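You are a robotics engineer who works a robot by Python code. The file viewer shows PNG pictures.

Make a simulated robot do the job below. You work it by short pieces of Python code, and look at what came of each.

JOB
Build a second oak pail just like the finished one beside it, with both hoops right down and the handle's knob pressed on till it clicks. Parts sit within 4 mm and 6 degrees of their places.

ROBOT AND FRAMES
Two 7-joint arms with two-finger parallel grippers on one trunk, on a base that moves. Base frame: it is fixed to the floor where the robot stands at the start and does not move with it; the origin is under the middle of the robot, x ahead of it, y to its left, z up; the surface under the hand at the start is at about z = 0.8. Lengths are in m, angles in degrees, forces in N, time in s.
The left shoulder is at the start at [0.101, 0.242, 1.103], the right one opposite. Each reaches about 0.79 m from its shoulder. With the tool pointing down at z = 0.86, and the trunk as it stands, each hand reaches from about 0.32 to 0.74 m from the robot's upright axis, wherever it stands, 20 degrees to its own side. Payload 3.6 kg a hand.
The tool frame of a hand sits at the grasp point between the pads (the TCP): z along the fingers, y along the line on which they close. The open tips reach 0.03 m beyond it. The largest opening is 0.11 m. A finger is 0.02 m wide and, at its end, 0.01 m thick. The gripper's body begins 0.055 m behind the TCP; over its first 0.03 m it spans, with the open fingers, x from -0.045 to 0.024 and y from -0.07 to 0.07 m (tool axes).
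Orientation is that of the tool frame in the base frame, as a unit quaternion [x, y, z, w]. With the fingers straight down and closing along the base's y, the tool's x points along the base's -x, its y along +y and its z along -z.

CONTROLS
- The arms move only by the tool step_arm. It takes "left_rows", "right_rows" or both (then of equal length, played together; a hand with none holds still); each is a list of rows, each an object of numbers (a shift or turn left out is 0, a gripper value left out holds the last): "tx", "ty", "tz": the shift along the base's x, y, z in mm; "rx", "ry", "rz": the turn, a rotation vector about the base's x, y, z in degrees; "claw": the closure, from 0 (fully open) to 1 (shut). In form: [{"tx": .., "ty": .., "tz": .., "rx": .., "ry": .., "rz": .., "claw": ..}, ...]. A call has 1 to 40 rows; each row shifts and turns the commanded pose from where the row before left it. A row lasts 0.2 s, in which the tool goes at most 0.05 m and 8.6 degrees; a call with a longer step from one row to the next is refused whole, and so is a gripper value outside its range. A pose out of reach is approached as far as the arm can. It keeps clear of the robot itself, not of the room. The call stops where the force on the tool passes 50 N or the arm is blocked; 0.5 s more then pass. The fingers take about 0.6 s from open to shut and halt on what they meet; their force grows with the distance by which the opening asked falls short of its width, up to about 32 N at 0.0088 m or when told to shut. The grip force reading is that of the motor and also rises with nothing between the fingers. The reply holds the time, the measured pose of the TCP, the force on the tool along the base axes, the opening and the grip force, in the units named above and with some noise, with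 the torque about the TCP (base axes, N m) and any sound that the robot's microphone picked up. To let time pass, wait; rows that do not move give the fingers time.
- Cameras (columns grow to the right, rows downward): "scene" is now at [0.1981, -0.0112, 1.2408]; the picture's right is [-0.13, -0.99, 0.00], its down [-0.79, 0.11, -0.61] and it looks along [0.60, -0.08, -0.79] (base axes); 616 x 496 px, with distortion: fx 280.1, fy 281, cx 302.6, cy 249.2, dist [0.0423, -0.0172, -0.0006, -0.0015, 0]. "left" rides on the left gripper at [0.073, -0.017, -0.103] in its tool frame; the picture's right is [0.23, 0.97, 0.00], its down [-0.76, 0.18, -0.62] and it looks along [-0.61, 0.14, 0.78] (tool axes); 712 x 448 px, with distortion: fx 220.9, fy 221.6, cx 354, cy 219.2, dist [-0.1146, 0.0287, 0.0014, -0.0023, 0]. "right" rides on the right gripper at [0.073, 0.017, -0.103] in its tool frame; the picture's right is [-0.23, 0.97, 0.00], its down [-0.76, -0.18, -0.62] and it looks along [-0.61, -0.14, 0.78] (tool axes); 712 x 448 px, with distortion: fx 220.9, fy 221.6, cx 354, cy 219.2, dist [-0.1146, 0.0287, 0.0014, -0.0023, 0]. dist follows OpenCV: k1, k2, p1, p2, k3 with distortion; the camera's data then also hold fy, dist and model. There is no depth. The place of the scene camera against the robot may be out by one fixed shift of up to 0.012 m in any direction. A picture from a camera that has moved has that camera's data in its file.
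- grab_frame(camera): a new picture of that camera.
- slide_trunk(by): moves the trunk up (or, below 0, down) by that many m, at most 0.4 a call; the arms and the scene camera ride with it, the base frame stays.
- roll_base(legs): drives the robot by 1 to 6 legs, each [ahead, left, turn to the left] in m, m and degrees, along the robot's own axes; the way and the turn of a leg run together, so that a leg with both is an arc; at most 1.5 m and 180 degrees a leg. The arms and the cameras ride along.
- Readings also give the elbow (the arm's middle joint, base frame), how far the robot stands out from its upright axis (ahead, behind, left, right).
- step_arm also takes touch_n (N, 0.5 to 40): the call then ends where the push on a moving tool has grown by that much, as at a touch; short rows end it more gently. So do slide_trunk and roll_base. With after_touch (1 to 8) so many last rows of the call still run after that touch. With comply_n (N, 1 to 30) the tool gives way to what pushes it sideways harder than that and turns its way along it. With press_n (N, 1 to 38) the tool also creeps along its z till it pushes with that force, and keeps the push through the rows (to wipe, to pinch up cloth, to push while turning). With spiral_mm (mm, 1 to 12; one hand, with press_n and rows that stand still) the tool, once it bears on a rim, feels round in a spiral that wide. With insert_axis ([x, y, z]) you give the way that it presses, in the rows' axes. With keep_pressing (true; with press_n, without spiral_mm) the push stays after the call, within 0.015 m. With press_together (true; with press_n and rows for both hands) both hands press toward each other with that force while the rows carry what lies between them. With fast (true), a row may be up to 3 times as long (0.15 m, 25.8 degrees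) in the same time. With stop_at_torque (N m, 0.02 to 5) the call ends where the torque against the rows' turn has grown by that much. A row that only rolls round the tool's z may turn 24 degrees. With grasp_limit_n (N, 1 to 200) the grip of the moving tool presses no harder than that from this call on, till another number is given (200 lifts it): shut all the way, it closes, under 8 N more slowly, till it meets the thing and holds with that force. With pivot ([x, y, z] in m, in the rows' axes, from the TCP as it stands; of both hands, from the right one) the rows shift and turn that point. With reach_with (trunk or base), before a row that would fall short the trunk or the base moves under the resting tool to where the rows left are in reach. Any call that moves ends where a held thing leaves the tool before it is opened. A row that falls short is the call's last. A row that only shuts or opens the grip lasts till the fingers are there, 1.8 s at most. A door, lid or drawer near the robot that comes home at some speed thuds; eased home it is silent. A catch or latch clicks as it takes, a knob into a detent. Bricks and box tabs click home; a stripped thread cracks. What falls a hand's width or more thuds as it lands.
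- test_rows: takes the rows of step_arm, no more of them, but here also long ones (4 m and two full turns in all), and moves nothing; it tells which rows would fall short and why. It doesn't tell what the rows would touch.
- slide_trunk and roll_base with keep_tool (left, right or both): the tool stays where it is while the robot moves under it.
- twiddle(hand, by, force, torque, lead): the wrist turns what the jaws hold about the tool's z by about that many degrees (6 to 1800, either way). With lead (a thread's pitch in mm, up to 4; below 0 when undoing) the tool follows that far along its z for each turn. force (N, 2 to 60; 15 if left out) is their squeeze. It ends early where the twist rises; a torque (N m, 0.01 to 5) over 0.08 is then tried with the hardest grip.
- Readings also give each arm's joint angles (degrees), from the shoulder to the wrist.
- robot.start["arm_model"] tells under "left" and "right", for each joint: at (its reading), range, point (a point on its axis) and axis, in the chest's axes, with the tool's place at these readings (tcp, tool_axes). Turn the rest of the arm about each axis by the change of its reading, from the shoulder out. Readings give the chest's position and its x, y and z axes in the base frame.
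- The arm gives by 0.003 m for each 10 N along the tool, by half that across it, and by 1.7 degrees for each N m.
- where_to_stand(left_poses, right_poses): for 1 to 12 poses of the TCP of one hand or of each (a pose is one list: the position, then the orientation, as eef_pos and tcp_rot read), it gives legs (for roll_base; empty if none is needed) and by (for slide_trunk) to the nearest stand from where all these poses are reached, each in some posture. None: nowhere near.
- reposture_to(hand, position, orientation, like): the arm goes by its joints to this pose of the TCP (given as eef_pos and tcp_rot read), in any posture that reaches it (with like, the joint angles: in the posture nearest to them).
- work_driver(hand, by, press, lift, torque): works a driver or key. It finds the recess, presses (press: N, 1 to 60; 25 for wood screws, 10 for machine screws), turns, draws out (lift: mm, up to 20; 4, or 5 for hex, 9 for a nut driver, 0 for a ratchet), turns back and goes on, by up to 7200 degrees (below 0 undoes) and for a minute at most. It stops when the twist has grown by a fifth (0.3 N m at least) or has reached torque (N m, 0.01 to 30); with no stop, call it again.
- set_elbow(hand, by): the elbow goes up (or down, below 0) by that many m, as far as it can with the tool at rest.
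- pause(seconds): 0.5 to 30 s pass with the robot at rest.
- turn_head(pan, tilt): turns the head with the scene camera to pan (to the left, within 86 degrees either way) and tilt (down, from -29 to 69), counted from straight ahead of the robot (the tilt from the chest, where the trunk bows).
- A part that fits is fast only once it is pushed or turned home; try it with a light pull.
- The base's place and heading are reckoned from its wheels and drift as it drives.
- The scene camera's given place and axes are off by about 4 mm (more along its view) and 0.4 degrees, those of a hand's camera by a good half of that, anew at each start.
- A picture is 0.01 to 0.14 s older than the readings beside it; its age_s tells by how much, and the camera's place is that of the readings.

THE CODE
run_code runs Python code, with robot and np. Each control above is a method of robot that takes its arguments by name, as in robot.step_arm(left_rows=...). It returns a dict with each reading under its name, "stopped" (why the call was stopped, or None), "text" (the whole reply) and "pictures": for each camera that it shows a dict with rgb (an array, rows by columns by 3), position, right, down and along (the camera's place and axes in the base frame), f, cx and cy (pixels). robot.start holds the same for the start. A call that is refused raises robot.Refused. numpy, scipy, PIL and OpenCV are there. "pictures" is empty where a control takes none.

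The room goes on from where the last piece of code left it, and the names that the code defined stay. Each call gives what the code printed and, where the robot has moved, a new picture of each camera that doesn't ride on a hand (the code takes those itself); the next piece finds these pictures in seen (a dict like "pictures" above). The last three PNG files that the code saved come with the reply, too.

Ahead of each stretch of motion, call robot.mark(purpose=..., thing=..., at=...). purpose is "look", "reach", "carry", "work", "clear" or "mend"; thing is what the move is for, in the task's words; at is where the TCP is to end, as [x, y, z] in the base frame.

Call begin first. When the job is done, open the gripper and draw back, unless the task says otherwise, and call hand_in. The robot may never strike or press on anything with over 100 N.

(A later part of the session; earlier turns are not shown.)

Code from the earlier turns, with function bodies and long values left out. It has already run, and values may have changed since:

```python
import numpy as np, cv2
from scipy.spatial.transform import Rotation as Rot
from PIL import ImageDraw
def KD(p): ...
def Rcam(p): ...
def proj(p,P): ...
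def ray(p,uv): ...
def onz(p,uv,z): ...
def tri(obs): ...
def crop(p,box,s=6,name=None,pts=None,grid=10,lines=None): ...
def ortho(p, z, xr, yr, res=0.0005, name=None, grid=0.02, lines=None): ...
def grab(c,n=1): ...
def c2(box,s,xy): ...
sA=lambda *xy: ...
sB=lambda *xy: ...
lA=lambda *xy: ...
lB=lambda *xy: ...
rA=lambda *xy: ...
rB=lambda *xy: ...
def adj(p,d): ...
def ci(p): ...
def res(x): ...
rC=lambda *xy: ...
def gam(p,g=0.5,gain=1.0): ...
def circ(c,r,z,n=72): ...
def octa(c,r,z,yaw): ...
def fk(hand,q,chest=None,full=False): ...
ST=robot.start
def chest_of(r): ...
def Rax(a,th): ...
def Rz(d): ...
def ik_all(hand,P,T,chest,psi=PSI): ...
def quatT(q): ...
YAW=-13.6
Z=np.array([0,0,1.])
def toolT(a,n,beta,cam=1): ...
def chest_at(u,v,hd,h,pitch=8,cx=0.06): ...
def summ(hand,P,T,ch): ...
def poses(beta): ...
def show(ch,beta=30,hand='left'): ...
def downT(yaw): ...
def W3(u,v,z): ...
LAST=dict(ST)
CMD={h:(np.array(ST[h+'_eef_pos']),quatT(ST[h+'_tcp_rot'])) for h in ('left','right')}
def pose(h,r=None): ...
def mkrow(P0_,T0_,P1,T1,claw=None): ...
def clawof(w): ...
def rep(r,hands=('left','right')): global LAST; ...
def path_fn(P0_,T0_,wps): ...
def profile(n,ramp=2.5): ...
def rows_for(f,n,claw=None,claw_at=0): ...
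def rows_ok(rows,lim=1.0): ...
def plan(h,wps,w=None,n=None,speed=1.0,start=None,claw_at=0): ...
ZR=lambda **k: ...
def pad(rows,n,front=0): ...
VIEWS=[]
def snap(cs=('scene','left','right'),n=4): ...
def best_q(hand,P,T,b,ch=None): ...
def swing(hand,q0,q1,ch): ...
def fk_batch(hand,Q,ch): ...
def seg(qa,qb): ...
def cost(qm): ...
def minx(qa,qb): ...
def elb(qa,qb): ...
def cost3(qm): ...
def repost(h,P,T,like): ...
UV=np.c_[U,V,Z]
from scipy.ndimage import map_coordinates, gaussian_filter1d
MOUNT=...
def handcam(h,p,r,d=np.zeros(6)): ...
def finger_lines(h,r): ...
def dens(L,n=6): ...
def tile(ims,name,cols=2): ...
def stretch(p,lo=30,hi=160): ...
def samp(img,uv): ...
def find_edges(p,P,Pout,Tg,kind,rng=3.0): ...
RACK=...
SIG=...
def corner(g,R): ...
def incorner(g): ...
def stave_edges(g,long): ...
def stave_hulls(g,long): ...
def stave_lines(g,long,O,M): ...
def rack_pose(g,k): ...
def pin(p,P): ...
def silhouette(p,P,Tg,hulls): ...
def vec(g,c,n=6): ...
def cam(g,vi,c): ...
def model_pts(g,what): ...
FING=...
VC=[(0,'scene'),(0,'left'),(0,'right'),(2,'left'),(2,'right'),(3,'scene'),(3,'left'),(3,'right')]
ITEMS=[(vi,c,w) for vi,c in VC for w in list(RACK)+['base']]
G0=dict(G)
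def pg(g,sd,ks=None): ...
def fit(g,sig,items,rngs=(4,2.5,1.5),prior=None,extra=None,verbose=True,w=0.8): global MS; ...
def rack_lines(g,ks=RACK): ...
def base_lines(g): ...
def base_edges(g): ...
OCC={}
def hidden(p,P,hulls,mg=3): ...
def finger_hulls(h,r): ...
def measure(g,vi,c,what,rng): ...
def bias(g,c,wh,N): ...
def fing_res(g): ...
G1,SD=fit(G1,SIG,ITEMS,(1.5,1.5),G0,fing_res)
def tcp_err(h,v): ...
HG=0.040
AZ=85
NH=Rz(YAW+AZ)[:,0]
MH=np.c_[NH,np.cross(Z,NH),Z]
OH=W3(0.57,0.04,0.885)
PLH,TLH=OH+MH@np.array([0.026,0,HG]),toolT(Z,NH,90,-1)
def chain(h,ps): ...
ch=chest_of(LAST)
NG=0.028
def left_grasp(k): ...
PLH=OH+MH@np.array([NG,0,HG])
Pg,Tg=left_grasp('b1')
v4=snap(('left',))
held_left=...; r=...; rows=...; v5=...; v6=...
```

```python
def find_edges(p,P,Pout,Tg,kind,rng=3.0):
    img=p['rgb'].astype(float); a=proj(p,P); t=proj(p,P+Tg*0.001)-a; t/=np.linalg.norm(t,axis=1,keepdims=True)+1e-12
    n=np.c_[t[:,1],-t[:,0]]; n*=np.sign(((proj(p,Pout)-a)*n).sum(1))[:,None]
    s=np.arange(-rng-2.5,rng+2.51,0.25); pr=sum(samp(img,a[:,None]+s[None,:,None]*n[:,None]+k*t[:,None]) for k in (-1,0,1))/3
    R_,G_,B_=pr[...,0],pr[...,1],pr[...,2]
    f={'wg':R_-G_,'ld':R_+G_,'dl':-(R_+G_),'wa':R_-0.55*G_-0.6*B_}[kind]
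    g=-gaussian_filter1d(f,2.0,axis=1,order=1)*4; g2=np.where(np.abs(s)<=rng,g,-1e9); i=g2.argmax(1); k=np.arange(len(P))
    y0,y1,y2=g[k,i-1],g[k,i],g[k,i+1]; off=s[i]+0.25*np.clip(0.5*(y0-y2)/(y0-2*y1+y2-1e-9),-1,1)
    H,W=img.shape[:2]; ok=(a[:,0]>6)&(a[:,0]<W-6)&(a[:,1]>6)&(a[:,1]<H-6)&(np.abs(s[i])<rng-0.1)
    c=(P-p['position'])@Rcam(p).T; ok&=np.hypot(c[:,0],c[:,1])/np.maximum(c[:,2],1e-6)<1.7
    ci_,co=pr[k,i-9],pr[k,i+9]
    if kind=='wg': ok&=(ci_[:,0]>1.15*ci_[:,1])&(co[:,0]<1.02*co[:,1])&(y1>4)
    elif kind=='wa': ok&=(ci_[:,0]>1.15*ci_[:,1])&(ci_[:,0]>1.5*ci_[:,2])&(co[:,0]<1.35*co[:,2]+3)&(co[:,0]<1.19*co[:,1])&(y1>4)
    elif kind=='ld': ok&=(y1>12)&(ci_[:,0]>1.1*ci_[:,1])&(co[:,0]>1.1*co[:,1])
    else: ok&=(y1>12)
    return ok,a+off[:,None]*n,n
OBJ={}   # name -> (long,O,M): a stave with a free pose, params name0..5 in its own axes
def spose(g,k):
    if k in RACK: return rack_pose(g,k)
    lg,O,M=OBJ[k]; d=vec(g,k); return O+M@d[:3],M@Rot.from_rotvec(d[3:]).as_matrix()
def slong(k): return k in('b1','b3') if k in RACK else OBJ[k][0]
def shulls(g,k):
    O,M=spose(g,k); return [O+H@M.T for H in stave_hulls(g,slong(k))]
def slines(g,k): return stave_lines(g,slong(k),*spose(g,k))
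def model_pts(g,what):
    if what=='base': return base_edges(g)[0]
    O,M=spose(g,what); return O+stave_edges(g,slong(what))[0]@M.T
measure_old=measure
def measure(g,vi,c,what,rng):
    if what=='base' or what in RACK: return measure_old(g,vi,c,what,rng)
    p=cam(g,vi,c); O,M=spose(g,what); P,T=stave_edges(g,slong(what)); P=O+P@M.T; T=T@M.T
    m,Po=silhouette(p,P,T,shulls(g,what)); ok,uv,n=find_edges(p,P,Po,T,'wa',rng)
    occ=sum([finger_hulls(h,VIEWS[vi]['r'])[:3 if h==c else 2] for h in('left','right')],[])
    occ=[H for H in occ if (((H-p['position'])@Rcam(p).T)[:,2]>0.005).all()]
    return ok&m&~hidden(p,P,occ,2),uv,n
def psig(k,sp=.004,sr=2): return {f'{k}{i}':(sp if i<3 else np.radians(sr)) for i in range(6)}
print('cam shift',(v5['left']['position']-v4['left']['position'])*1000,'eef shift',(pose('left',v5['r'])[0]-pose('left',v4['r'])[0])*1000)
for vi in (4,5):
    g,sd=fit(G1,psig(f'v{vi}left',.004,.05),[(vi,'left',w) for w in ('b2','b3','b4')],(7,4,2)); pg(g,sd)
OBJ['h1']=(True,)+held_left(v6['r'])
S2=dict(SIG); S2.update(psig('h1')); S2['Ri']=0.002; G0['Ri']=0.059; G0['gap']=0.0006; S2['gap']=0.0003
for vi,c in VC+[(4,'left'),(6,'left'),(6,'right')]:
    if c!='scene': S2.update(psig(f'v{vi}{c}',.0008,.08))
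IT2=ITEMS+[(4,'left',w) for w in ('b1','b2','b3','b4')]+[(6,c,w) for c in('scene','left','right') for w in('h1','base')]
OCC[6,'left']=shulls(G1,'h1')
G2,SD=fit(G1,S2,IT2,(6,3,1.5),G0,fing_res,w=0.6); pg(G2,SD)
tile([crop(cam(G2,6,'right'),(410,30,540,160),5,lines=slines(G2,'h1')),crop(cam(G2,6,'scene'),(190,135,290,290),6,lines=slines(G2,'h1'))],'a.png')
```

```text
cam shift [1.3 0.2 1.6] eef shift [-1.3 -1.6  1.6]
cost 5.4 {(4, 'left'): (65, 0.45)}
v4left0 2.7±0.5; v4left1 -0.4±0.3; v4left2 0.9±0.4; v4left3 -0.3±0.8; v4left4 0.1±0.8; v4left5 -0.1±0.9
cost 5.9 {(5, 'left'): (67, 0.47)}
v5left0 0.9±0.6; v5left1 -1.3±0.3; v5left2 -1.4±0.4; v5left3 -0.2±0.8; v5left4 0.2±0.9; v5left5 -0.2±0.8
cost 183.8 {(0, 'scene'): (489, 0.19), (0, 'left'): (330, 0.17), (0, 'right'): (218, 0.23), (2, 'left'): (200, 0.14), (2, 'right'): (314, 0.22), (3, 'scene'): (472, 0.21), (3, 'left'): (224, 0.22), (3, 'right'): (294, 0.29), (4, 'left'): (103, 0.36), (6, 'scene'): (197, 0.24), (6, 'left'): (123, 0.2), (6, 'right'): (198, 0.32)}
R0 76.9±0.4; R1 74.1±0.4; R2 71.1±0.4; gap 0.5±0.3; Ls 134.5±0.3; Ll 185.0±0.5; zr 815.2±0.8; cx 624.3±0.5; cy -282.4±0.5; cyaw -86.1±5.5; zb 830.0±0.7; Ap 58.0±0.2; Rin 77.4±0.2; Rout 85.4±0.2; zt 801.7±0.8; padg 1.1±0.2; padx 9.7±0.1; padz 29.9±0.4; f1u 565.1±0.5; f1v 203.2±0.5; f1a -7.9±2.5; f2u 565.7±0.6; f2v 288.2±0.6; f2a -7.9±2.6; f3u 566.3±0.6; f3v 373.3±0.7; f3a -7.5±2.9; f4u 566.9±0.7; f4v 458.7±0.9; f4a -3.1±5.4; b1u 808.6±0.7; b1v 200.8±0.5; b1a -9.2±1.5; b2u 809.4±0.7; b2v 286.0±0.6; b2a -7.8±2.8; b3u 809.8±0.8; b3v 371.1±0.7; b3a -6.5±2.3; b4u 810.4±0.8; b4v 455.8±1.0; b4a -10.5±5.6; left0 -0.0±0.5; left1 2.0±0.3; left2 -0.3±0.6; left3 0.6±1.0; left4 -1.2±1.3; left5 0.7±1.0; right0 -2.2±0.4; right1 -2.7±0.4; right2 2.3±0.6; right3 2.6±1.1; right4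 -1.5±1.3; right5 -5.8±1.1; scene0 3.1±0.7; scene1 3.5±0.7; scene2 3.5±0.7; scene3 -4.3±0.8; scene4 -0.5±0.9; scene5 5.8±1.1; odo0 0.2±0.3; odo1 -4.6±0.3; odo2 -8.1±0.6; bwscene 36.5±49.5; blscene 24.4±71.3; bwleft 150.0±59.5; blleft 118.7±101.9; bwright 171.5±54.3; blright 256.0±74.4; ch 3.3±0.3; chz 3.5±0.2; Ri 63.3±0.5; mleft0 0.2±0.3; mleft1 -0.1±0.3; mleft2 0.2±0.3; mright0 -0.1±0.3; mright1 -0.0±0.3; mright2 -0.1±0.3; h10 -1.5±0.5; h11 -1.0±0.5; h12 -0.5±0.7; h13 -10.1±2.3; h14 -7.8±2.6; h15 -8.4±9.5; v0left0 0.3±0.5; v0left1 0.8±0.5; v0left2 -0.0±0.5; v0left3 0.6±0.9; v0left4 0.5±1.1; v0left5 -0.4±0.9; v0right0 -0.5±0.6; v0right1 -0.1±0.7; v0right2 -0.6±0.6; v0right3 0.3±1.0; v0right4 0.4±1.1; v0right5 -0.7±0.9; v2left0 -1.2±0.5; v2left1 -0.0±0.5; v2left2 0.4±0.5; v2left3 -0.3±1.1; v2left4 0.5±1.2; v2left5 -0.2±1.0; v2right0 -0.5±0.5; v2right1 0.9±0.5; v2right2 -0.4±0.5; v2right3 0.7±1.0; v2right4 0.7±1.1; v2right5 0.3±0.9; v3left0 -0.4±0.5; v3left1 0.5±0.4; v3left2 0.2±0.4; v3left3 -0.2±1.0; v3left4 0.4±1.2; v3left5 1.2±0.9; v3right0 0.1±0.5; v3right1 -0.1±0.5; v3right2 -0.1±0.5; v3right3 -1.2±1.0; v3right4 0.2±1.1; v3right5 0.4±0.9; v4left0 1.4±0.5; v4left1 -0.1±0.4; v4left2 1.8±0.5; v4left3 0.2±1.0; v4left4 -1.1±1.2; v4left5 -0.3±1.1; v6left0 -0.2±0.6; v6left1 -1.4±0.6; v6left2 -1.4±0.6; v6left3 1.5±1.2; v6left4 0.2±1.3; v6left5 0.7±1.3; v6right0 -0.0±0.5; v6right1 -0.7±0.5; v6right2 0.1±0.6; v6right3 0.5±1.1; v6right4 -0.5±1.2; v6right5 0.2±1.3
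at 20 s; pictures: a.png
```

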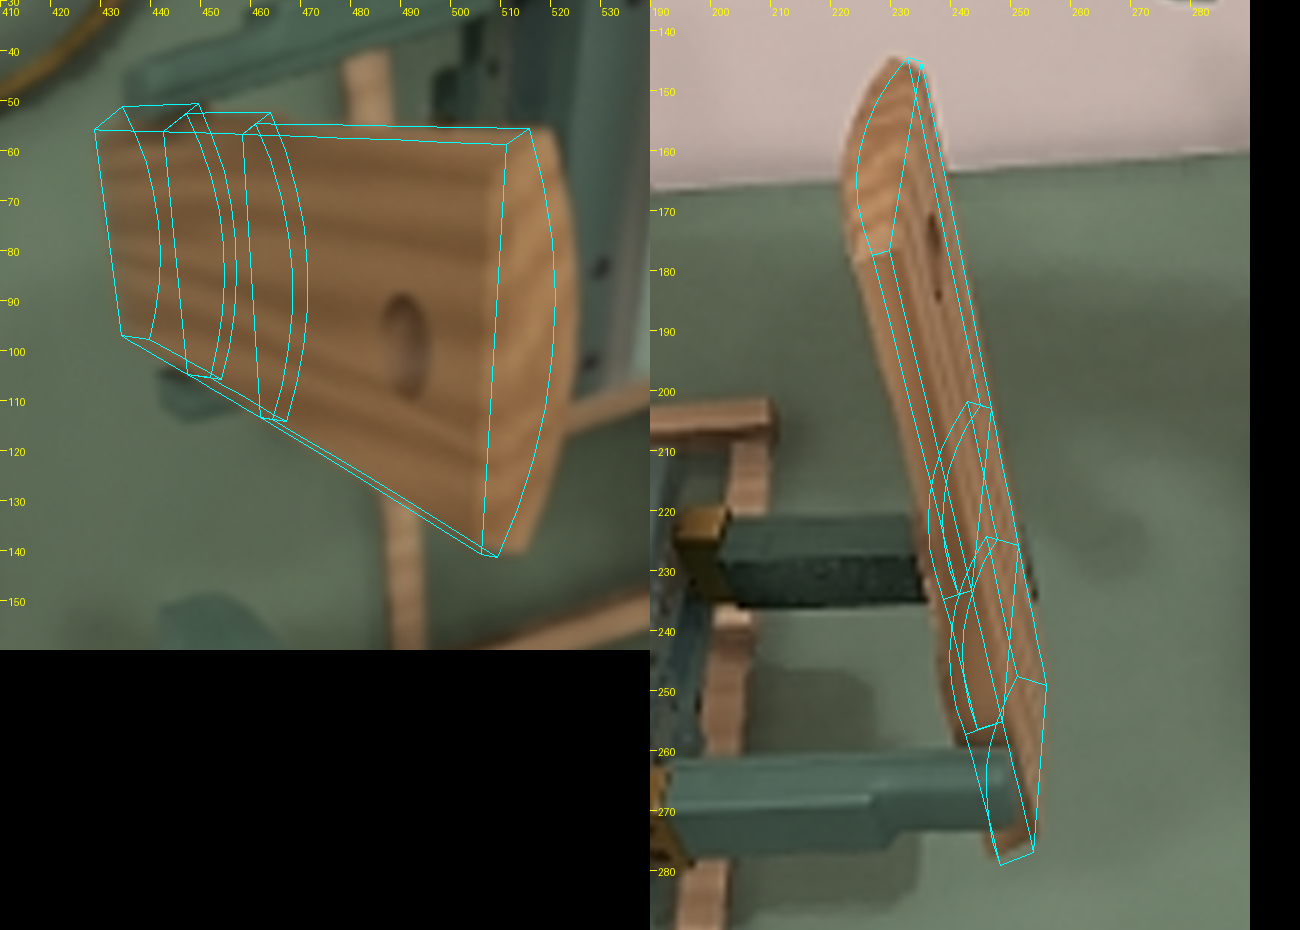

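```python
def stave_edges(g,long):
    L=g['Ll'] if long else g['Ls']; P=[];T=[]
    for R,ha,hb,m in ((g['R0'],0.003,g['h1']-0.004,10),(g['R1'],g['h1']+0.006,g['h2']-0.004,7),(g['R2'],g['h2']+0.006,L-0.005,12 if long else 4)):
        h=np.linspace(ha,hb,m); o=np.ones(m)
        for n,t in (corner(g,R),incorner(g)):
            for s in (1,-1): P.append(np.c_[o*(n-g['Ri']),o*s*t,h]); T.append(np.c_[0*o,0*o,o])
        for a in np.radians(np.arange(-18,19,4.5)): P.append(np.c_[o*(R*np.cos(a)-g['Ri']),o*R*np.sin(a),h][::2]); T.append(np.c_[0*o,0*o,o][::2])
    a=np.radians(np.linspace(-19,19,9)); o=np.ones(9)
    for R,h in ((g['R0'],0),(g['R0'],g['h1']),(g['R1'],g['h2']),(g['R2'],L-0.002)):
        P.append(np.c_[R*np.cos(a)-g['Ri'],R*np.sin(a),o*h]); T.append(np.c_[-np.sin(a),np.cos(a),0*o])
    for h in (0,L): P.append(np.c_[0*o,g['Ri']*np.tan(a),o*h]); T.append(np.c_[0*o,o,0*o])
    return np.vstack(P),np.vstack(T)
def stave_hulls(g,long):
    L=g['Ll'] if long else g['Ls']; H=[]
    for R,ha,hb in ((g['R0'],0,g['h1']),(g['R1'],g['h1'],g['h2']),(g['R2'],g['h2'],L)):
        al=np.radians(22.5)-g['gap']/2/R; a=np.linspace(-al,al,9); n,t=incorner(g)
        sec=np.r_[np.c_[R*np.cos(a)-g['Ri'],R*np.sin(a)],[[0,t],[0,-t]]]
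        H.append(np.vstack([np.c_[sec,np.full(len(sec),h)] for h in (ha,hb)]))
    H[2][11:20,2]-=0.002
    return H
measure_2=measure
def measure(g,vi,c,what,rng):
    ok,uv,n=measure_2(g,vi,c,what,rng)
    if what in RACK: ok&=stave_edges(g,slong(what))[0][:,0]>0.001
    return ok,uv,n
S2['Ri']=0.0007; G2['Ri']=0.059; G2['zr']=0.811; G2['h10']=-0.003
G2,SD=fit(G2,S2,IT2,(3,2,1.5),G0,fing_res,w=0.6); pg(G2,SD,[k for k in SD if k[0]!='v'])
tile([crop(cam(G2,6,'right'),(410,30,540,160),5,lines=slines(G2,'h1')),crop(cam(G2,6,'scene'),(190,135,290,290),6,lines=slines(G2,'h1'))],'a.png')
DEP=0.024
def right_tool(O,M,long,var,th=0.012):
    L=G2['Ll'] if long else G2['Ls']; x=var*M[:,1]; z=-M[:,2]
    return O+M@np.array([th/2,0,L+0.03-DEP]),np.c_[x,np.cross(z,x),z]
def slot(g,phi,h=0.):
    M=Rz(np.degrees(g['cyaw'])+phi); return np.array([g['cx'],g['cy'],g['zb']+h])+M[:,0]*g['Ri'],M
O,M=spose(G2,'h1')
for phi,lg,var in ((-90,1,1),(-45,0,1),(0,0,1),(45,0,1),(90,1,1)):
    a,b=right_tool(O,M,lg,var); c,d=right_tool(*slot(G2,phi,0.006),lg,var)
    print(phi,robot.test_rows(right_rows=chain('right',[(a+0.04*Z,b),(a,b),(c+0.02*Z,d),(c-0.026*Z,d)]))['text'])
```

```text
cost 130.6 {(0, 'scene'): (351, 0.15), (0, 'left'): (224, 0.14), (0, 'right'): (174, 0.22), (2, 'left'): (151, 0.13), (2, 'right'): (233, 0.21), (3, 'scene'): (341, 0.17), (3, 'left'): (168, 0.18), (3, 'right'): (240, 0.29), (4, 'left'): (94, 0.25), (6, 'scene'): (220, 0.21), (6, 'left'): (125, 0.16), (6, 'right'): (212, 0.31)}
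R0 76.4±0.4; R1 73.6±0.4; R2 70.6±0.4; gap 0.6±0.3; Ls 134.7±0.6; Ll 184.7±0.8; zr 812.6±0.9; cx 624.4±0.5; cy -282.4±0.5; cyaw -85.1±5.5; zb 830.4±0.7; Ap 58.0±0.2; Rin 77.4±0.2; Rout 85.1±0.2; zt 802.0±0.8; padg 1.3±0.2; padx 9.7±0.1; padz 29.9±0.4; f1u 564.4±0.5; f1v 202.8±0.5; f1a -7.3±2.7; f2u 564.9±0.6; f2v 287.6±0.6; f2a -8.1±2.9; f3u 565.5±0.6; f3v 372.4±0.7; f3a -8.2±3.4; f4u 566.1±0.8; f4v 456.9±5.0; f4a -6.6±37.7; b1u 807.5±0.7; b1v 200.7±0.5; b1a -7.9±1.6; b2u 808.0±0.8; b2v 285.4±0.6; b2a -7.5±3.2; b3u 808.5±0.8; b3v 370.2±0.8; b3a -7.0±2.8; b4u 809.0±0.8; b4v 455.0±1.0; b4a -4.4±10.6; left0 0.3±0.5; left1 1.6±0.3; left2 -0.9±0.6; left3 -0.6±1.0; left4 -0.9±1.4; left5 -0.2±1.0; right0 -1.7±0.4; right1 -2.7±0.4; right2 1.9±0.6; right3 3.0±1.1; right4 -2.7±1.3; right5 -6.8±1.1; scene0 3.1±0.7; scene1 3.0±0.7; scene2 4.2±0.8; scene3 -4.3±0.8; scene4 -0.4±1.1; scene5 7.0±1.1; odo0 0.1±0.3; odo1 -4.7±0.3; odo2 -8.6±0.7; bwscene 178.5±61.0; blscene 20.8±71.1; bwleft 321.2±74.1; blleft 119.6±101.4; bwright 308.3±73.0; blright 248.3±74.1; ch 3.2±0.3; chz 3.5±0.2; Ri 59.3±0.4; mleft0 0.1±0.3; mleft1 -0.0±0.3; mleft2 0.2±0.3; mright0 -0.2±0.3; mright1 -0.0±0.3; mright2 -0.1±0.3; h10 -2.2±0.5; h11 -1.3±0.5; h12 2.2±0.7; h13 -11.7±2.1; h14 -8.9±2.1; h15 4.5±6.6
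-90 every row is in reach
-45 every row is in reach
0 every row is in reach
45 every row is in reach
90 every row is in reach
at 20 s; pictures: scene, a.png
```

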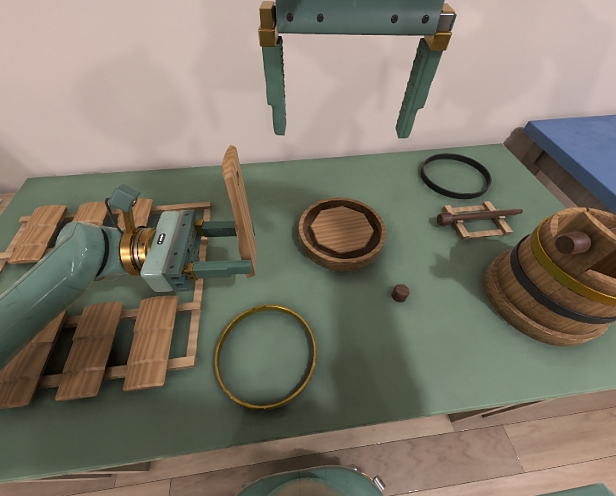

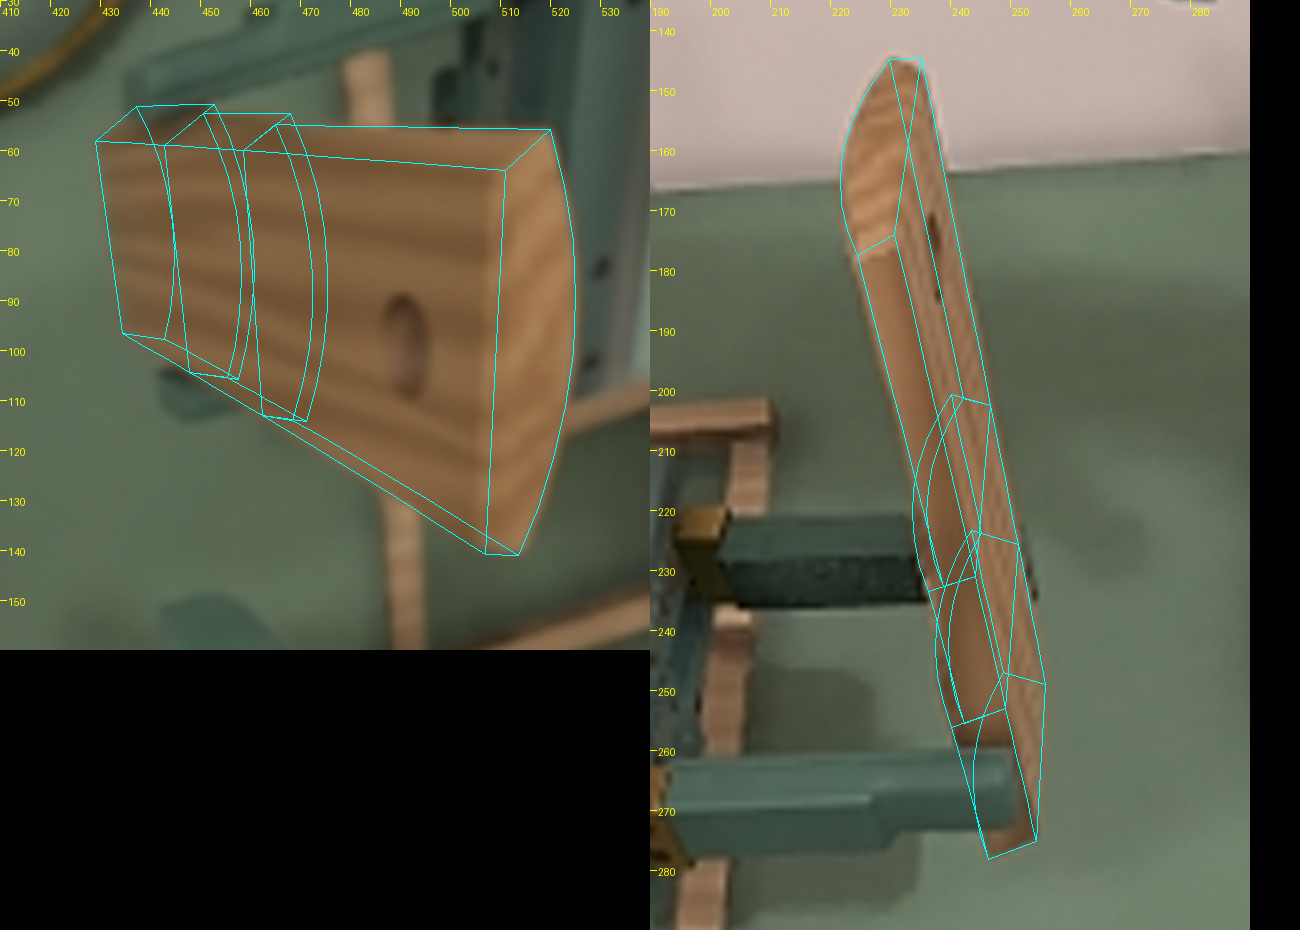

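```python
G=dict(G2); G['f4v']=G['f3v']+0.0849; G['f4a']=-0.0078; G1=G
def meas_pose(h,r,p=None):
    P,T=pose(h,r); p=p or grab(h); Tc=Rcam(p).T@MOUNT[h][1]; u,s,vt=np.linalg.svd(Tc+T); Tm=u@vt
    return (P+p['position']-Tm@MOUNT[h][0])/2,Tm
for h in ('left','right'): CMD[h]=meas_pose(h,LAST)
def apply_rows(PT,rows):
    P,T=PT
    for q in rows: P=P+np.array([q['tx'],q['ty'],q['tz']])/1000; T=Rot.from_rotvec([q['rx'],q['ry'],q['rz']],degrees=True).as_matrix()@T
    return P,T
def run(left=None,right=None,quiet=False,gain=0.25,**kw):
    n=max(len(left or []),len(right or [])); a={}
    if left: a['left_rows']=pad(left,n)
    if right: a['right_rows']=pad(right,n)
    r=robot.step_arm(**a,**kw); hs=[h for h,x in(('left',left),('right',right)) if x]
    global LAST; LAST=r
    print(f"t {r['t']} rows {n} stopped: {r['stopped']}")
    for h in hs:
        P,T=apply_rows(CMD[h],a[h+'_rows']); Pm,Tm=meas_pose(h,r); e=Pm-P; er=Rot.from_matrix(Tm@T.T).as_rotvec()
        k=1.0 if (r['stopped'] or np.linalg.norm(e)>0.004 or 'press_n' in kw or 'comply_n' in kw) and gain else gain
        CMD[h]=(P+k*e,Rot.from_rotvec(k*er).as_matrix()@T)
        print(f" {h} uvz {np.round(Pm@UV,4)} err {np.round(e@UV*1000,1)} {np.round(np.degrees(er@UV),2)} F {np.round(np.array(r[h+'_ft_force'])@UV,1)} Tq {np.round(np.array(r[h+'_torque'])@UV,2)} w {r[h+'_grip_width']} gf {r[h+'_gripper_force']} q {np.round(r[h+'_joint angles']).astype(int)}")
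    for k in r:
        if k not in ST and 'allow' not in k and not('mean force' in k and k.split('_')[0] not in hs): print('  ',k,':',r[k])
    return r
def pl(h,wps,**k):
    k.setdefault('start',CMD[h]); return plan(h,wps,**k)
def mark(p,t,at): robot.mark(purpose=p,thing=t,at=[float(a) for a in at])
O,M=spose(G,'h1'); Pr,Tr=right_tool(O,M,True,1,0.0115)
mark('reach','long stave',Pr)
r=run(right=pl('right',[(Pr+0.037*Z,Tr),(Pr,Tr)],w=0.04,speed=0.7))
v7=snap()
OBJ['h1b']=(True,O,M)
sg=psig('h1b'); sg.update(psig('v7right',.0008,.08)); sg.update(psig('v7left',.0008,.08))
g,sd=fit(G,sg,[(7,c,'h1b') for c in('scene','left','right')]+[(7,'right','base')],(4,2,1.5),w=0.6); pg(g,sd)
crop(cam(g,7,'right'),(150,50,550,280),3.5,'a.png',lines=slines(g,'h1b'),grid=20)
```

```text
t 21.9 rows 8 stopped: None
 right uvz [0.5681 0.0434 1.077 ] err [-0.1  1.2 -1.4] [-0.11  0.19 -0.22] F [-0.2 -0.1 -0.3] Tq [-0.    0.01 -0.01] w 0.0396 gf 0.2 q [ 122    5  -82   87 -116  125 -135]
cost 16.0 {(7, 'scene'): (55, 0.23), (7, 'left'): (38, 0.13), (7, 'right'): (159, 0.28)}
h1b0 -0.1±0.2; h1b1 -0.3±0.5; h1b2 -0.8±0.5; h1b3 -0.8±2.2; h1b4 2.9±1.3; h1b5 -2.8±4.3; v7right0 -0.1±0.4; v7right1 -0.6±0.3; v7right2 0.0±0.5; v7right3 2.2±0.9; v7right4 0.1±1.1; v7right5 0.1±1.2; v7left0 0.2±0.5; v7left1 -0.2±0.3; v7left2 -1.0±0.6; v7left3 0.5±1.3; v7left4 -0.4±1.4; v7left5 0.1±1.4
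at 22 s; pictures: scene, a.png
```

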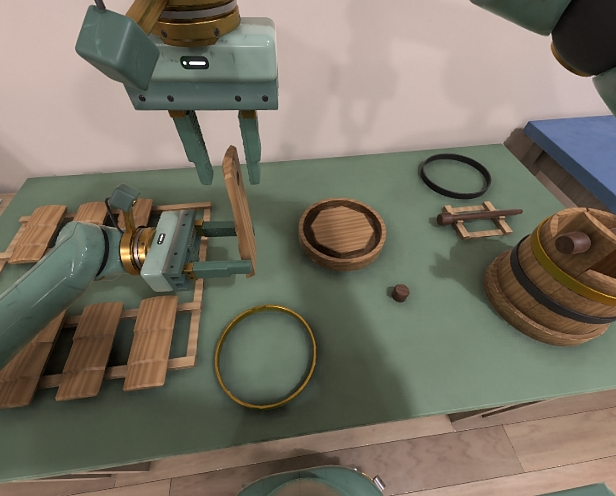

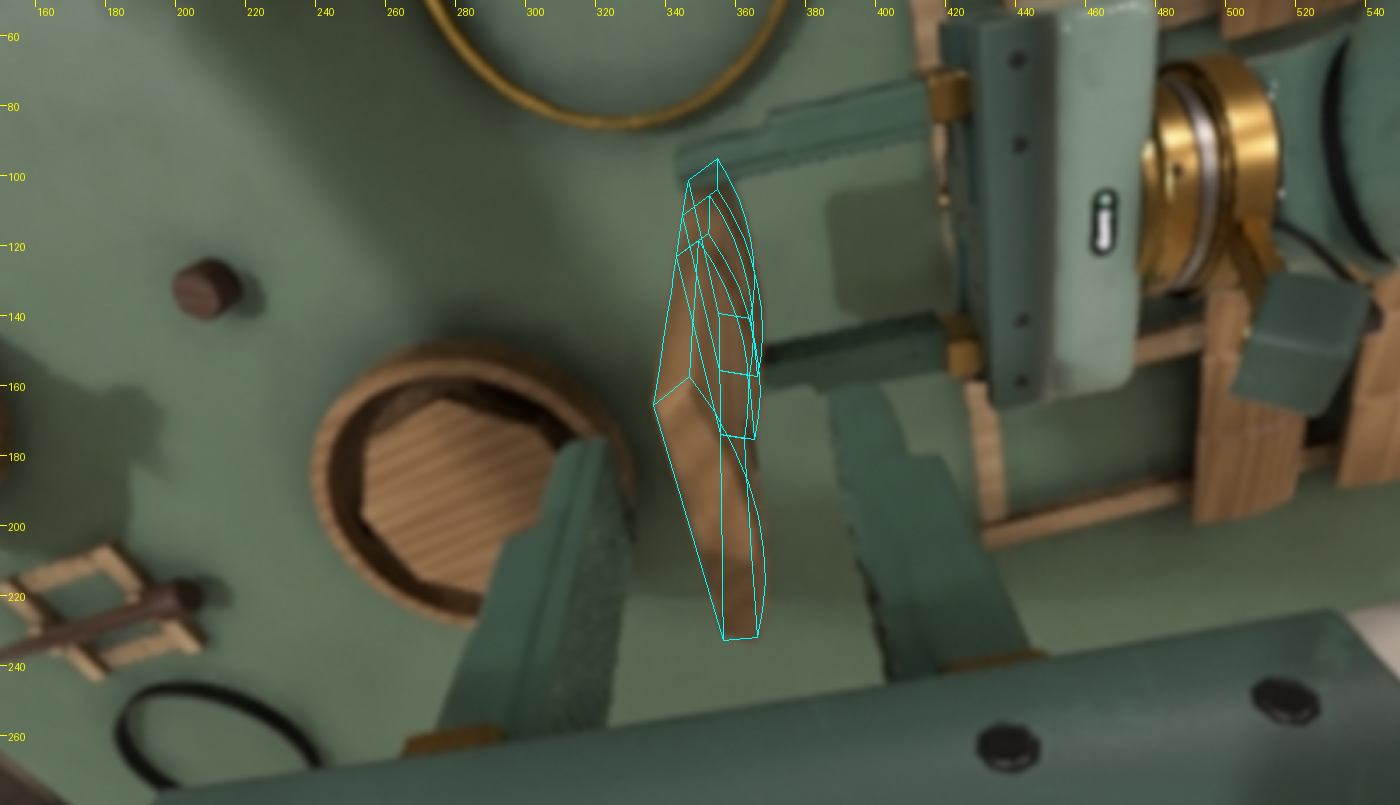

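```python
r=run(right=[ZR(claw=1)])
assert 0.007<r['right_grip_width']<0.014
mark('carry','long stave',right_tool(*slot(G,-90,-0.018),True,1,0.0115)[0])
r=run(left=[ZR(claw=clawof(0.069))])
def both(lw,rw,wl=None,wr=None,sl=1.0,sr=1.0):
    a=pl('left',lw,w=wl,speed=sl); b=pl('right',rw,w=wr,speed=sr); return a,b
def left_to_pick(k):
    Pg,Tg=left_grasp(k); P,T=CMD['left']
    return [(P+0.035*NH,T),(Pg+0.045*Z,Tg),(Pg,Tg)]
Os,Ms=slot(G,-90,0.007); Ps,Ts=right_tool(Os-0.0008*Ms[:,0],Ms,True,1,0.0115); P,T=CMD['right']
a,b=both(left_to_pick('b2'),[(P-0.02*NH,T),(Ps+0.02*Z,Ts),(Ps,Ts)]); print(len(a),len(b))
t=robot.test_rows(left_rows=pad(a,max(len(a),len(b))),right_rows=pad(b,max(len(a),len(b))))['text']; print(t)
if 'every' in t:
    r=run(a,b); v8=snap()
    def held_right(long,var,r=None):
        P,T=CMD['right']; M=np.c_[np.cross(var*T[:,0],-T[:,2]),var*T[:,0],-T[:,2]]
        return P-M@np.array([0.00575,0,(G['Ll'] if long else G['Ls'])+0.03-DEP]),M
    OBJ['s1']=(True,)+held_right(True,1)
    crop(cam(G,8,'right'),(200,60,420,260),6,'a.png',lines=slines(G,'s1')+base_lines(G))
    crop(cam(G,8,'scene'),(280,100,440,280),6,'b.png',lines=slines(G,'s1')+base_lines(G))
    crop(cam(G,8,'left'),(0,0,712,290),2,'c.png',lines=slines(G,'b2'),grid=20)
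```

```text
t 23.3 rows 1 stopped: None
 right uvz [0.568  0.0429 1.0779] err [-0.1  0.3 -0.1] [-0.14 -0.13  0.2 ] F [-0.7  0.7  1. ] Tq [0.03 0.03 0.  ] w 0.0111 gf 32.2 q [ 122    6  -82   87 -116  125 -135]
   right_mean force : [-0.21, 0.6, 0.22]
t 24.3 rows 1 stopped: None
 left uvz [0.5717 0.0683 0.9255] err [ 0.1  0.2 -0.5] [-0.01 -0.02  0.01] F [0.5 0.5 0.2] Tq [-0.01 -0.02 -0.03] w 0.0693 gf 0.0 q [ 43  40 -42 105 149 -62 119]
   left_mean force : [0.41, -0.42, -0.09]
18 23
every row is in reach
t 29.4 rows 23 stopped: None
 left uvz [0.7689 0.2855 0.8393] err [ 0.9 -0.2 -1.3] [-0.21 -0.1  -0.36] F [ 0.2  0.1 -0.5] Tq [0.02 0.   0.  ] w 0.0693 gf 0.0 q [  79   25  -49   56   98 -124   62]
 right uvz [ 0.6848 -0.1922  1.0277] err [ 1.7 -1.  -0.4] [-0.2   0.34  0.16] F [-0.5 -0.3  0.3] Tq [ 0.01 -0.03  0.01] w 0.0111 gf 31.8 q [ 110   34  -79   84 -135  134   -8]
at 29 s; pictures: scene, a.png, b.png, c.png
```

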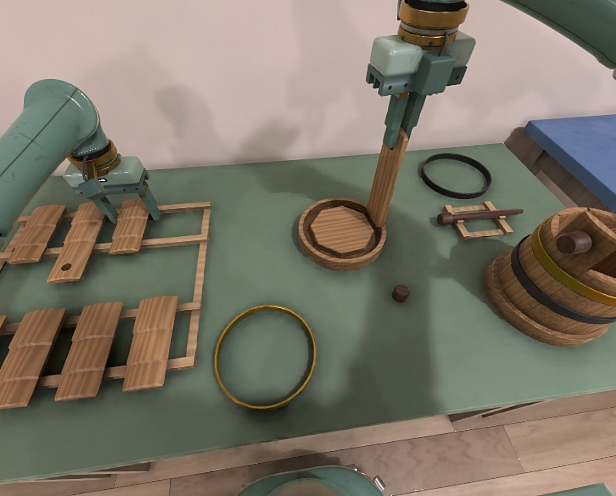

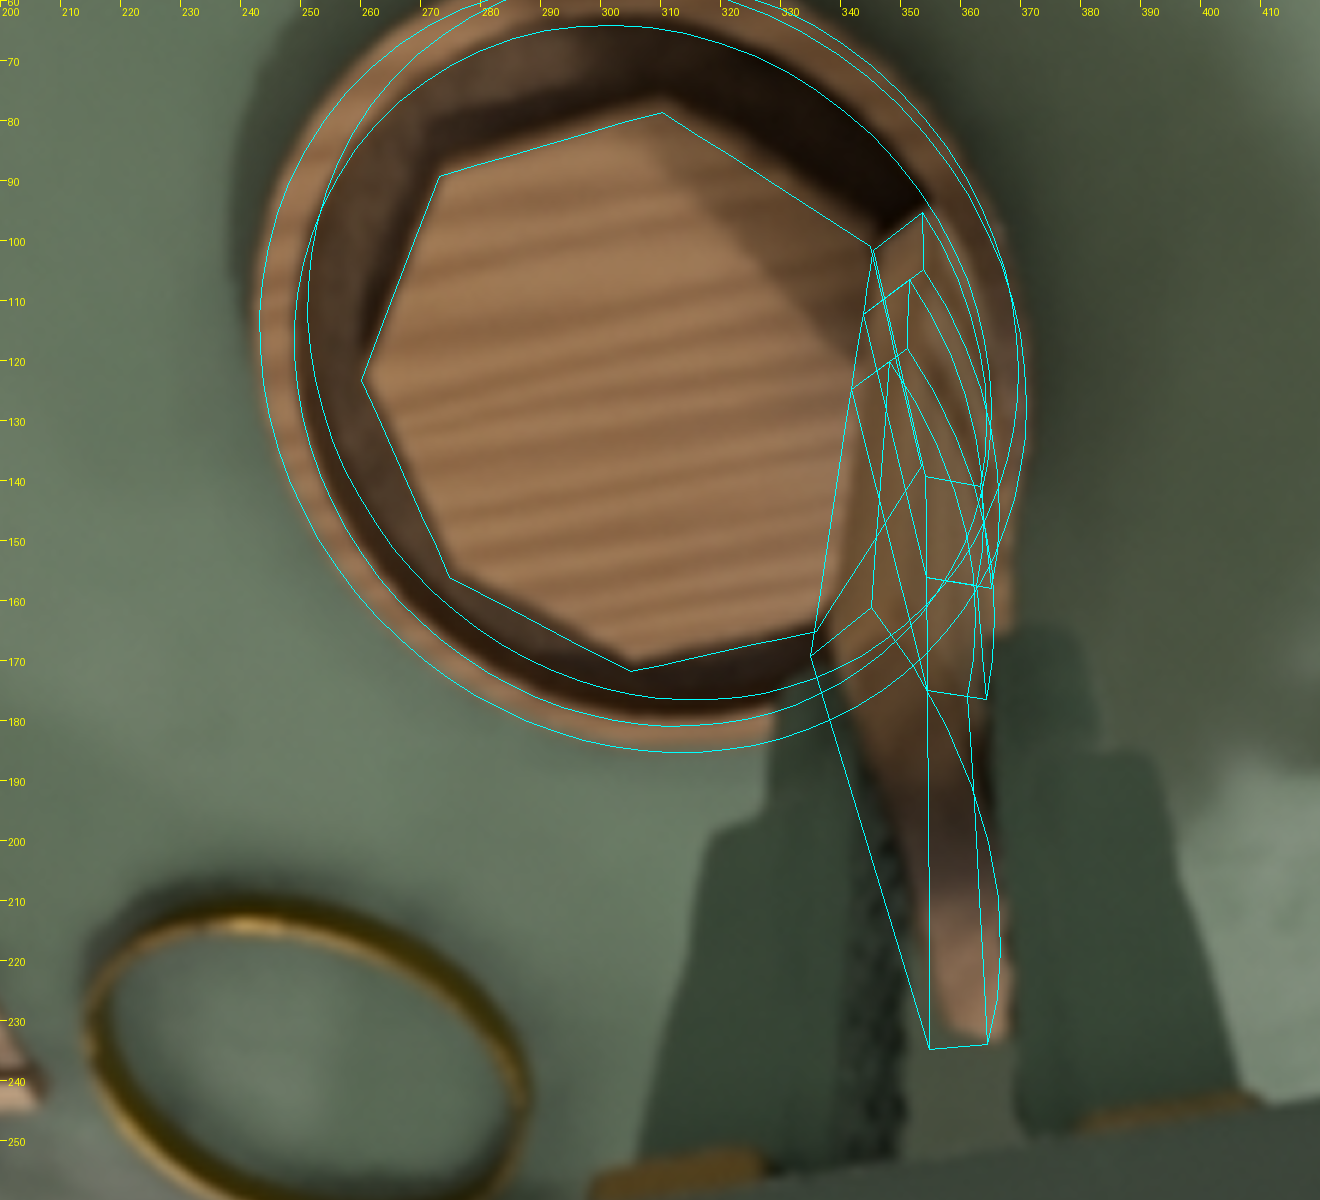

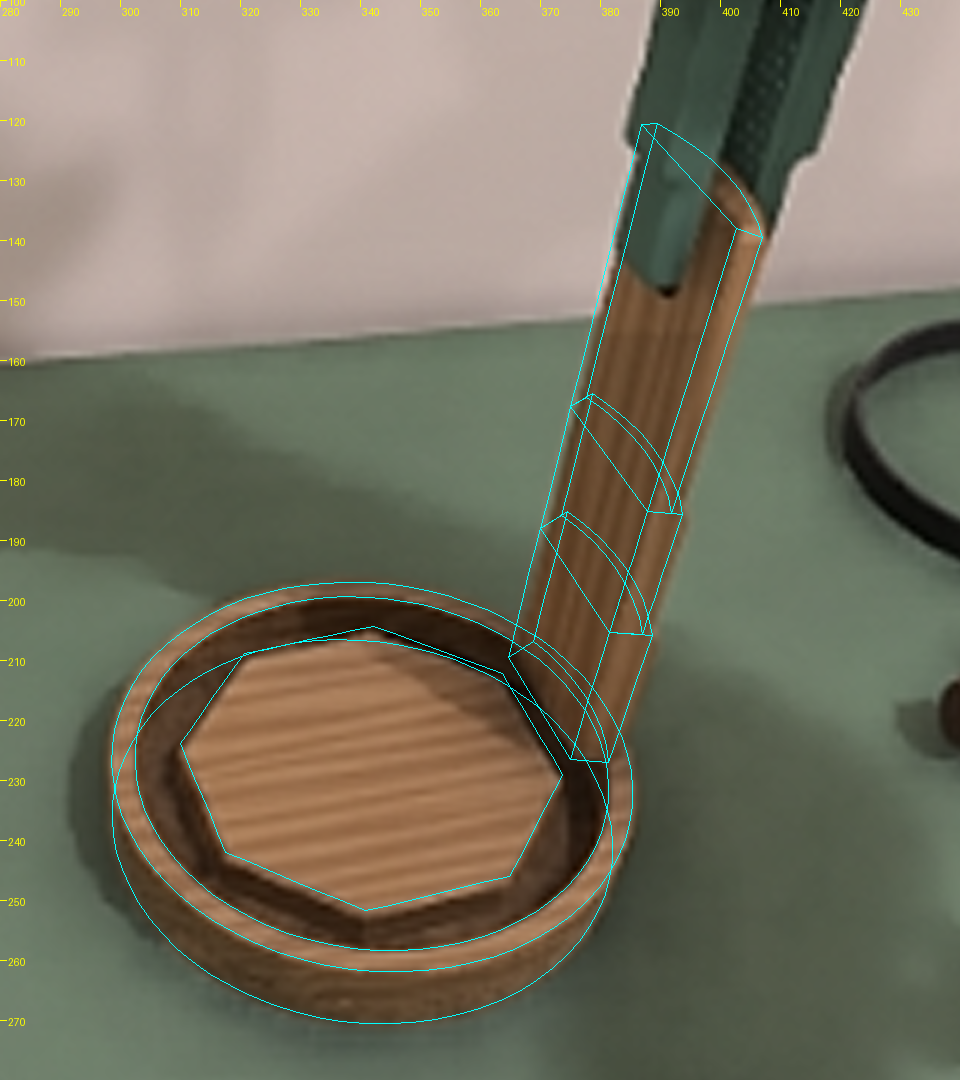

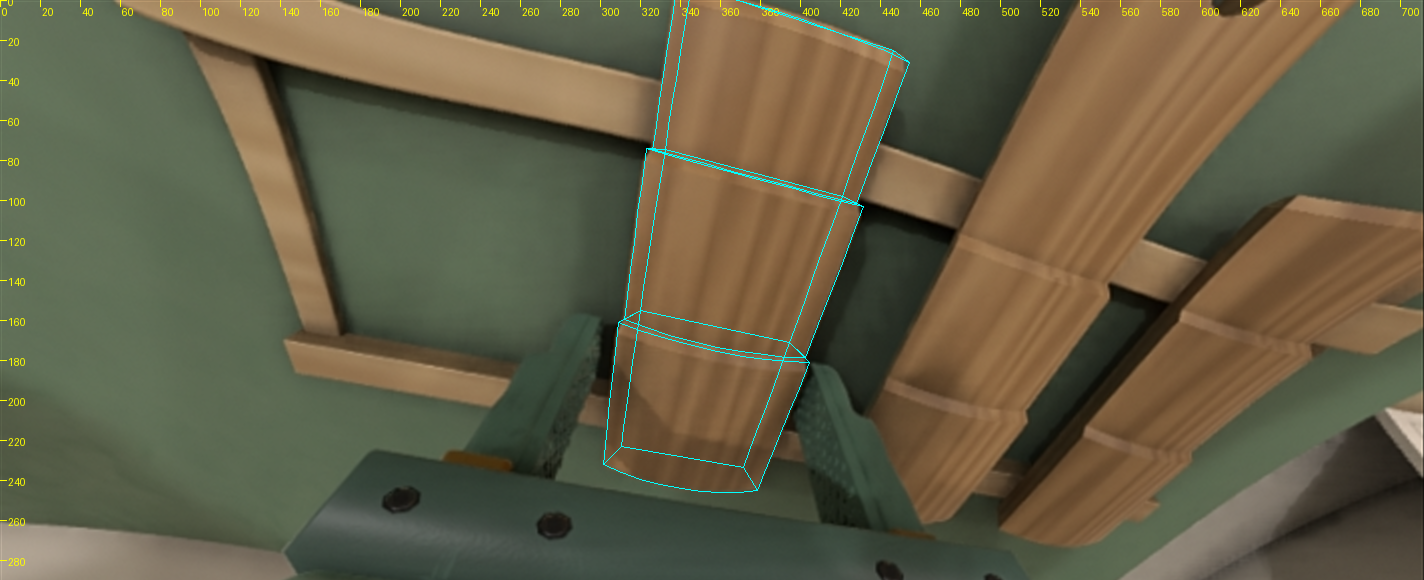

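```python
def find_any(p,P,Po,Tg,rng):
    img=p['rgb'].astype(float); a=proj(p,P); t=proj(p,P+Tg*0.001)-a; t/=np.linalg.norm(t,axis=1,keepdims=True)+1e-12
    n=np.c_[t[:,1],-t[:,0]]; n*=np.sign(((proj(p,Po)-a)*n).sum(1))[:,None]
    s=np.arange(-rng-2.5,rng+2.51,0.25); pr=sum(samp(img,a[:,None]+s[None,:,None]*n[:,None]+k*t[:,None]) for k in (-1,0,1))/3
    g=np.linalg.norm(gaussian_filter1d(pr,2.0,axis=1,order=1),axis=2)*4; i=np.where(np.abs(s)<=rng,g,-1).argmax(1); k=np.arange(len(P))
    y0,y1,y2=g[k,i-1],g[k,i],g[k,i+1]; off=s[i]+0.25*np.clip(0.5*(y0-y2)/(y0-2*y1+y2-1e-9),-1,1)
    H,W=img.shape[:2]; ci_,co=pr[k,i-9],pr[k,i+9]
    ok=(a[:,0]>6)&(a[:,0]<W-6)&(a[:,1]>6)&(a[:,1]<H-6)&(np.abs(s[i])<rng-0.1)&(y1>9)&(ci_[:,0]>1.15*ci_[:,1])&(co[:,0]>1.1*co[:,1])
    return ok,a+off[:,None]*n,n
def measure(g,vi,c,what,rng):
    if what=='base': return measure_old(g,vi,c,what,rng)
    if what in RACK:
        ok,uv,n=measure_old(g,vi,c,what,rng); return ok&(stave_edges(g,slong(what))[0][:,0]>0.001),uv,n
    p=cam(g,vi,c); O,M=spose(g,what); P,T=stave_edges(g,slong(what)); P=O+P@M.T; T=T@M.T
    m,Po=silhouette(p,P,T,shulls(g,what)); ok,uv,n=find_edges(p,P,Po,T,'wa',rng); ok2,uv2,_=find_any(p,P,Po,T,min(rng,2)); uv[~ok]=uv2[~ok]; ok|=ok2
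    occ=sum([finger_hulls(h,VIEWS[vi]['r'])[:3 if h==c else 2] for h in('left','right')],[])+OCC.get((vi,c,what),[])
    occ=[H for H in occ if (((H-p['position'])@Rcam(p).T)[:,2]>0.005).all()]
    return ok&m&~hidden(p,P,occ,2)&(P[:,2]>g['zb']+0.001),uv,n
_se=stave_edges
def stave_edges(g,long):
    P,T=_se(g,long); n0,t0=incorner(g); n1,t1=corner(g,g['R0']); f=np.linspace(.25,.75,4)
    for s in (1,-1):
        P=np.r_[P,np.c_[f*(n1-n0),s*(t0+f*(t1-t0)),0*f]]; T=np.r_[T,np.tile([np.cos(np.pi/8),s*np.sin(np.pi/8),0],(4,1))]
    return P,T
def dots(p,box,s,g,vi,c,whats,gm=0.8):
    im=crop(gam(p,gm),box,s); d=ImageDraw.Draw(im)
    for m in MS:
        if m[:2]==(vi,c) and m[2] in whats:
            for u,v in proj(p,model_pts(g,m[2])[m[3]]):
                X=(u-box[0])*s;Y=(v-box[1])*s; d.ellipse([X-1.2,Y-1.2,X+1.2,Y+1.2],fill=(255,0,0) if m[2]=='base' else (0,255,255))
    return im
PLACED=[]
def boxof(p,P,mg=8):
    uv=proj(p,P); return tuple(np.r_[np.floor(uv.min(0)-mg),np.ceil(uv.max(0)+mg)].astype(int))
def check(k,phi,vi=None,cs=('right','scene'),name='a.png'):
    vi=len(VIEWS)-1 if vi is None else vi
    for c in cs: OCC[vi,c]=sum([shulls(G,q) for q in set(PLACED+[k])],[])
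    sg={}
    for c in cs: sg.update(psig(f'v{vi}{c}',*((.0012,.12) if c!='scene' else (.0005,.05))))
    g,sd=fit(G,sg,[(vi,c,'base') for c in cs],(4,2),w=0.6,verbose=False)
    # the held stave rides with the hand camera
    lg,O,M=OBJ[k]; d=cam(g,vi,'right')['position']-CMD['right'][1]@(MOUNT['right'][0]+vec(G,'right',3))-CMD['right'][0]
    if k not in PLACED: OBJ[k]=(lg,O+d,M)
    sg.update(psig(k,.002,.6)); g,sd=fit(g,sg,[(vi,c,w) for c in cs for w in(k,'base')],(2.5,1.5),prior=G,w=0.6)
    O,M=spose(g,k); Os,Ms=slot(g,phi); e=Ms.T@(O-Os); er=Rot.from_matrix(Ms.T@M).as_rotvec(degrees=True)
    print('true-cmd tcp',np.round(d@Ms*1000,1),'| foot n,t,h mm',np.round(e*1000,1),'±',np.round([sd[f'{k}{i}']*1000 for i in range(3)],1),'rot n,t,z deg',np.round(er,2),'| in-hand',np.round(vec(g,k)*1000,1))
    ims=[]
    for c in cs:
        p=cam(g,vi,c); b=boxof(p,np.vstack(shulls(g,k)+base_lines(g))); ims.append(dots(p,b,min(700/(b[2]-b[0]),1000/(b[3]-b[1])),g,vi,c,(k,'base')))
    tile(ims,name,len(ims)); OBJ[k]=(lg,O,M)
    return e,er
e,er=check('s1',-90)
```

```text
cost 25.0 {(8, 'right'): (172, 0.34), (8, 'scene'): (212, 0.19)}
true-cmd tcp [ 0.3  0.8 -1.2] | foot n,t,h mm [ 1.7 -0.5  7.4] ± [0.2 0.3 0.7] rot n,t,z deg [-0.4  -0.11  0.11] | in-hand [ 1.8 -1.4  1.6 -5.3 -1.3  1.3]
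at 29 s; pictures: a.png
```

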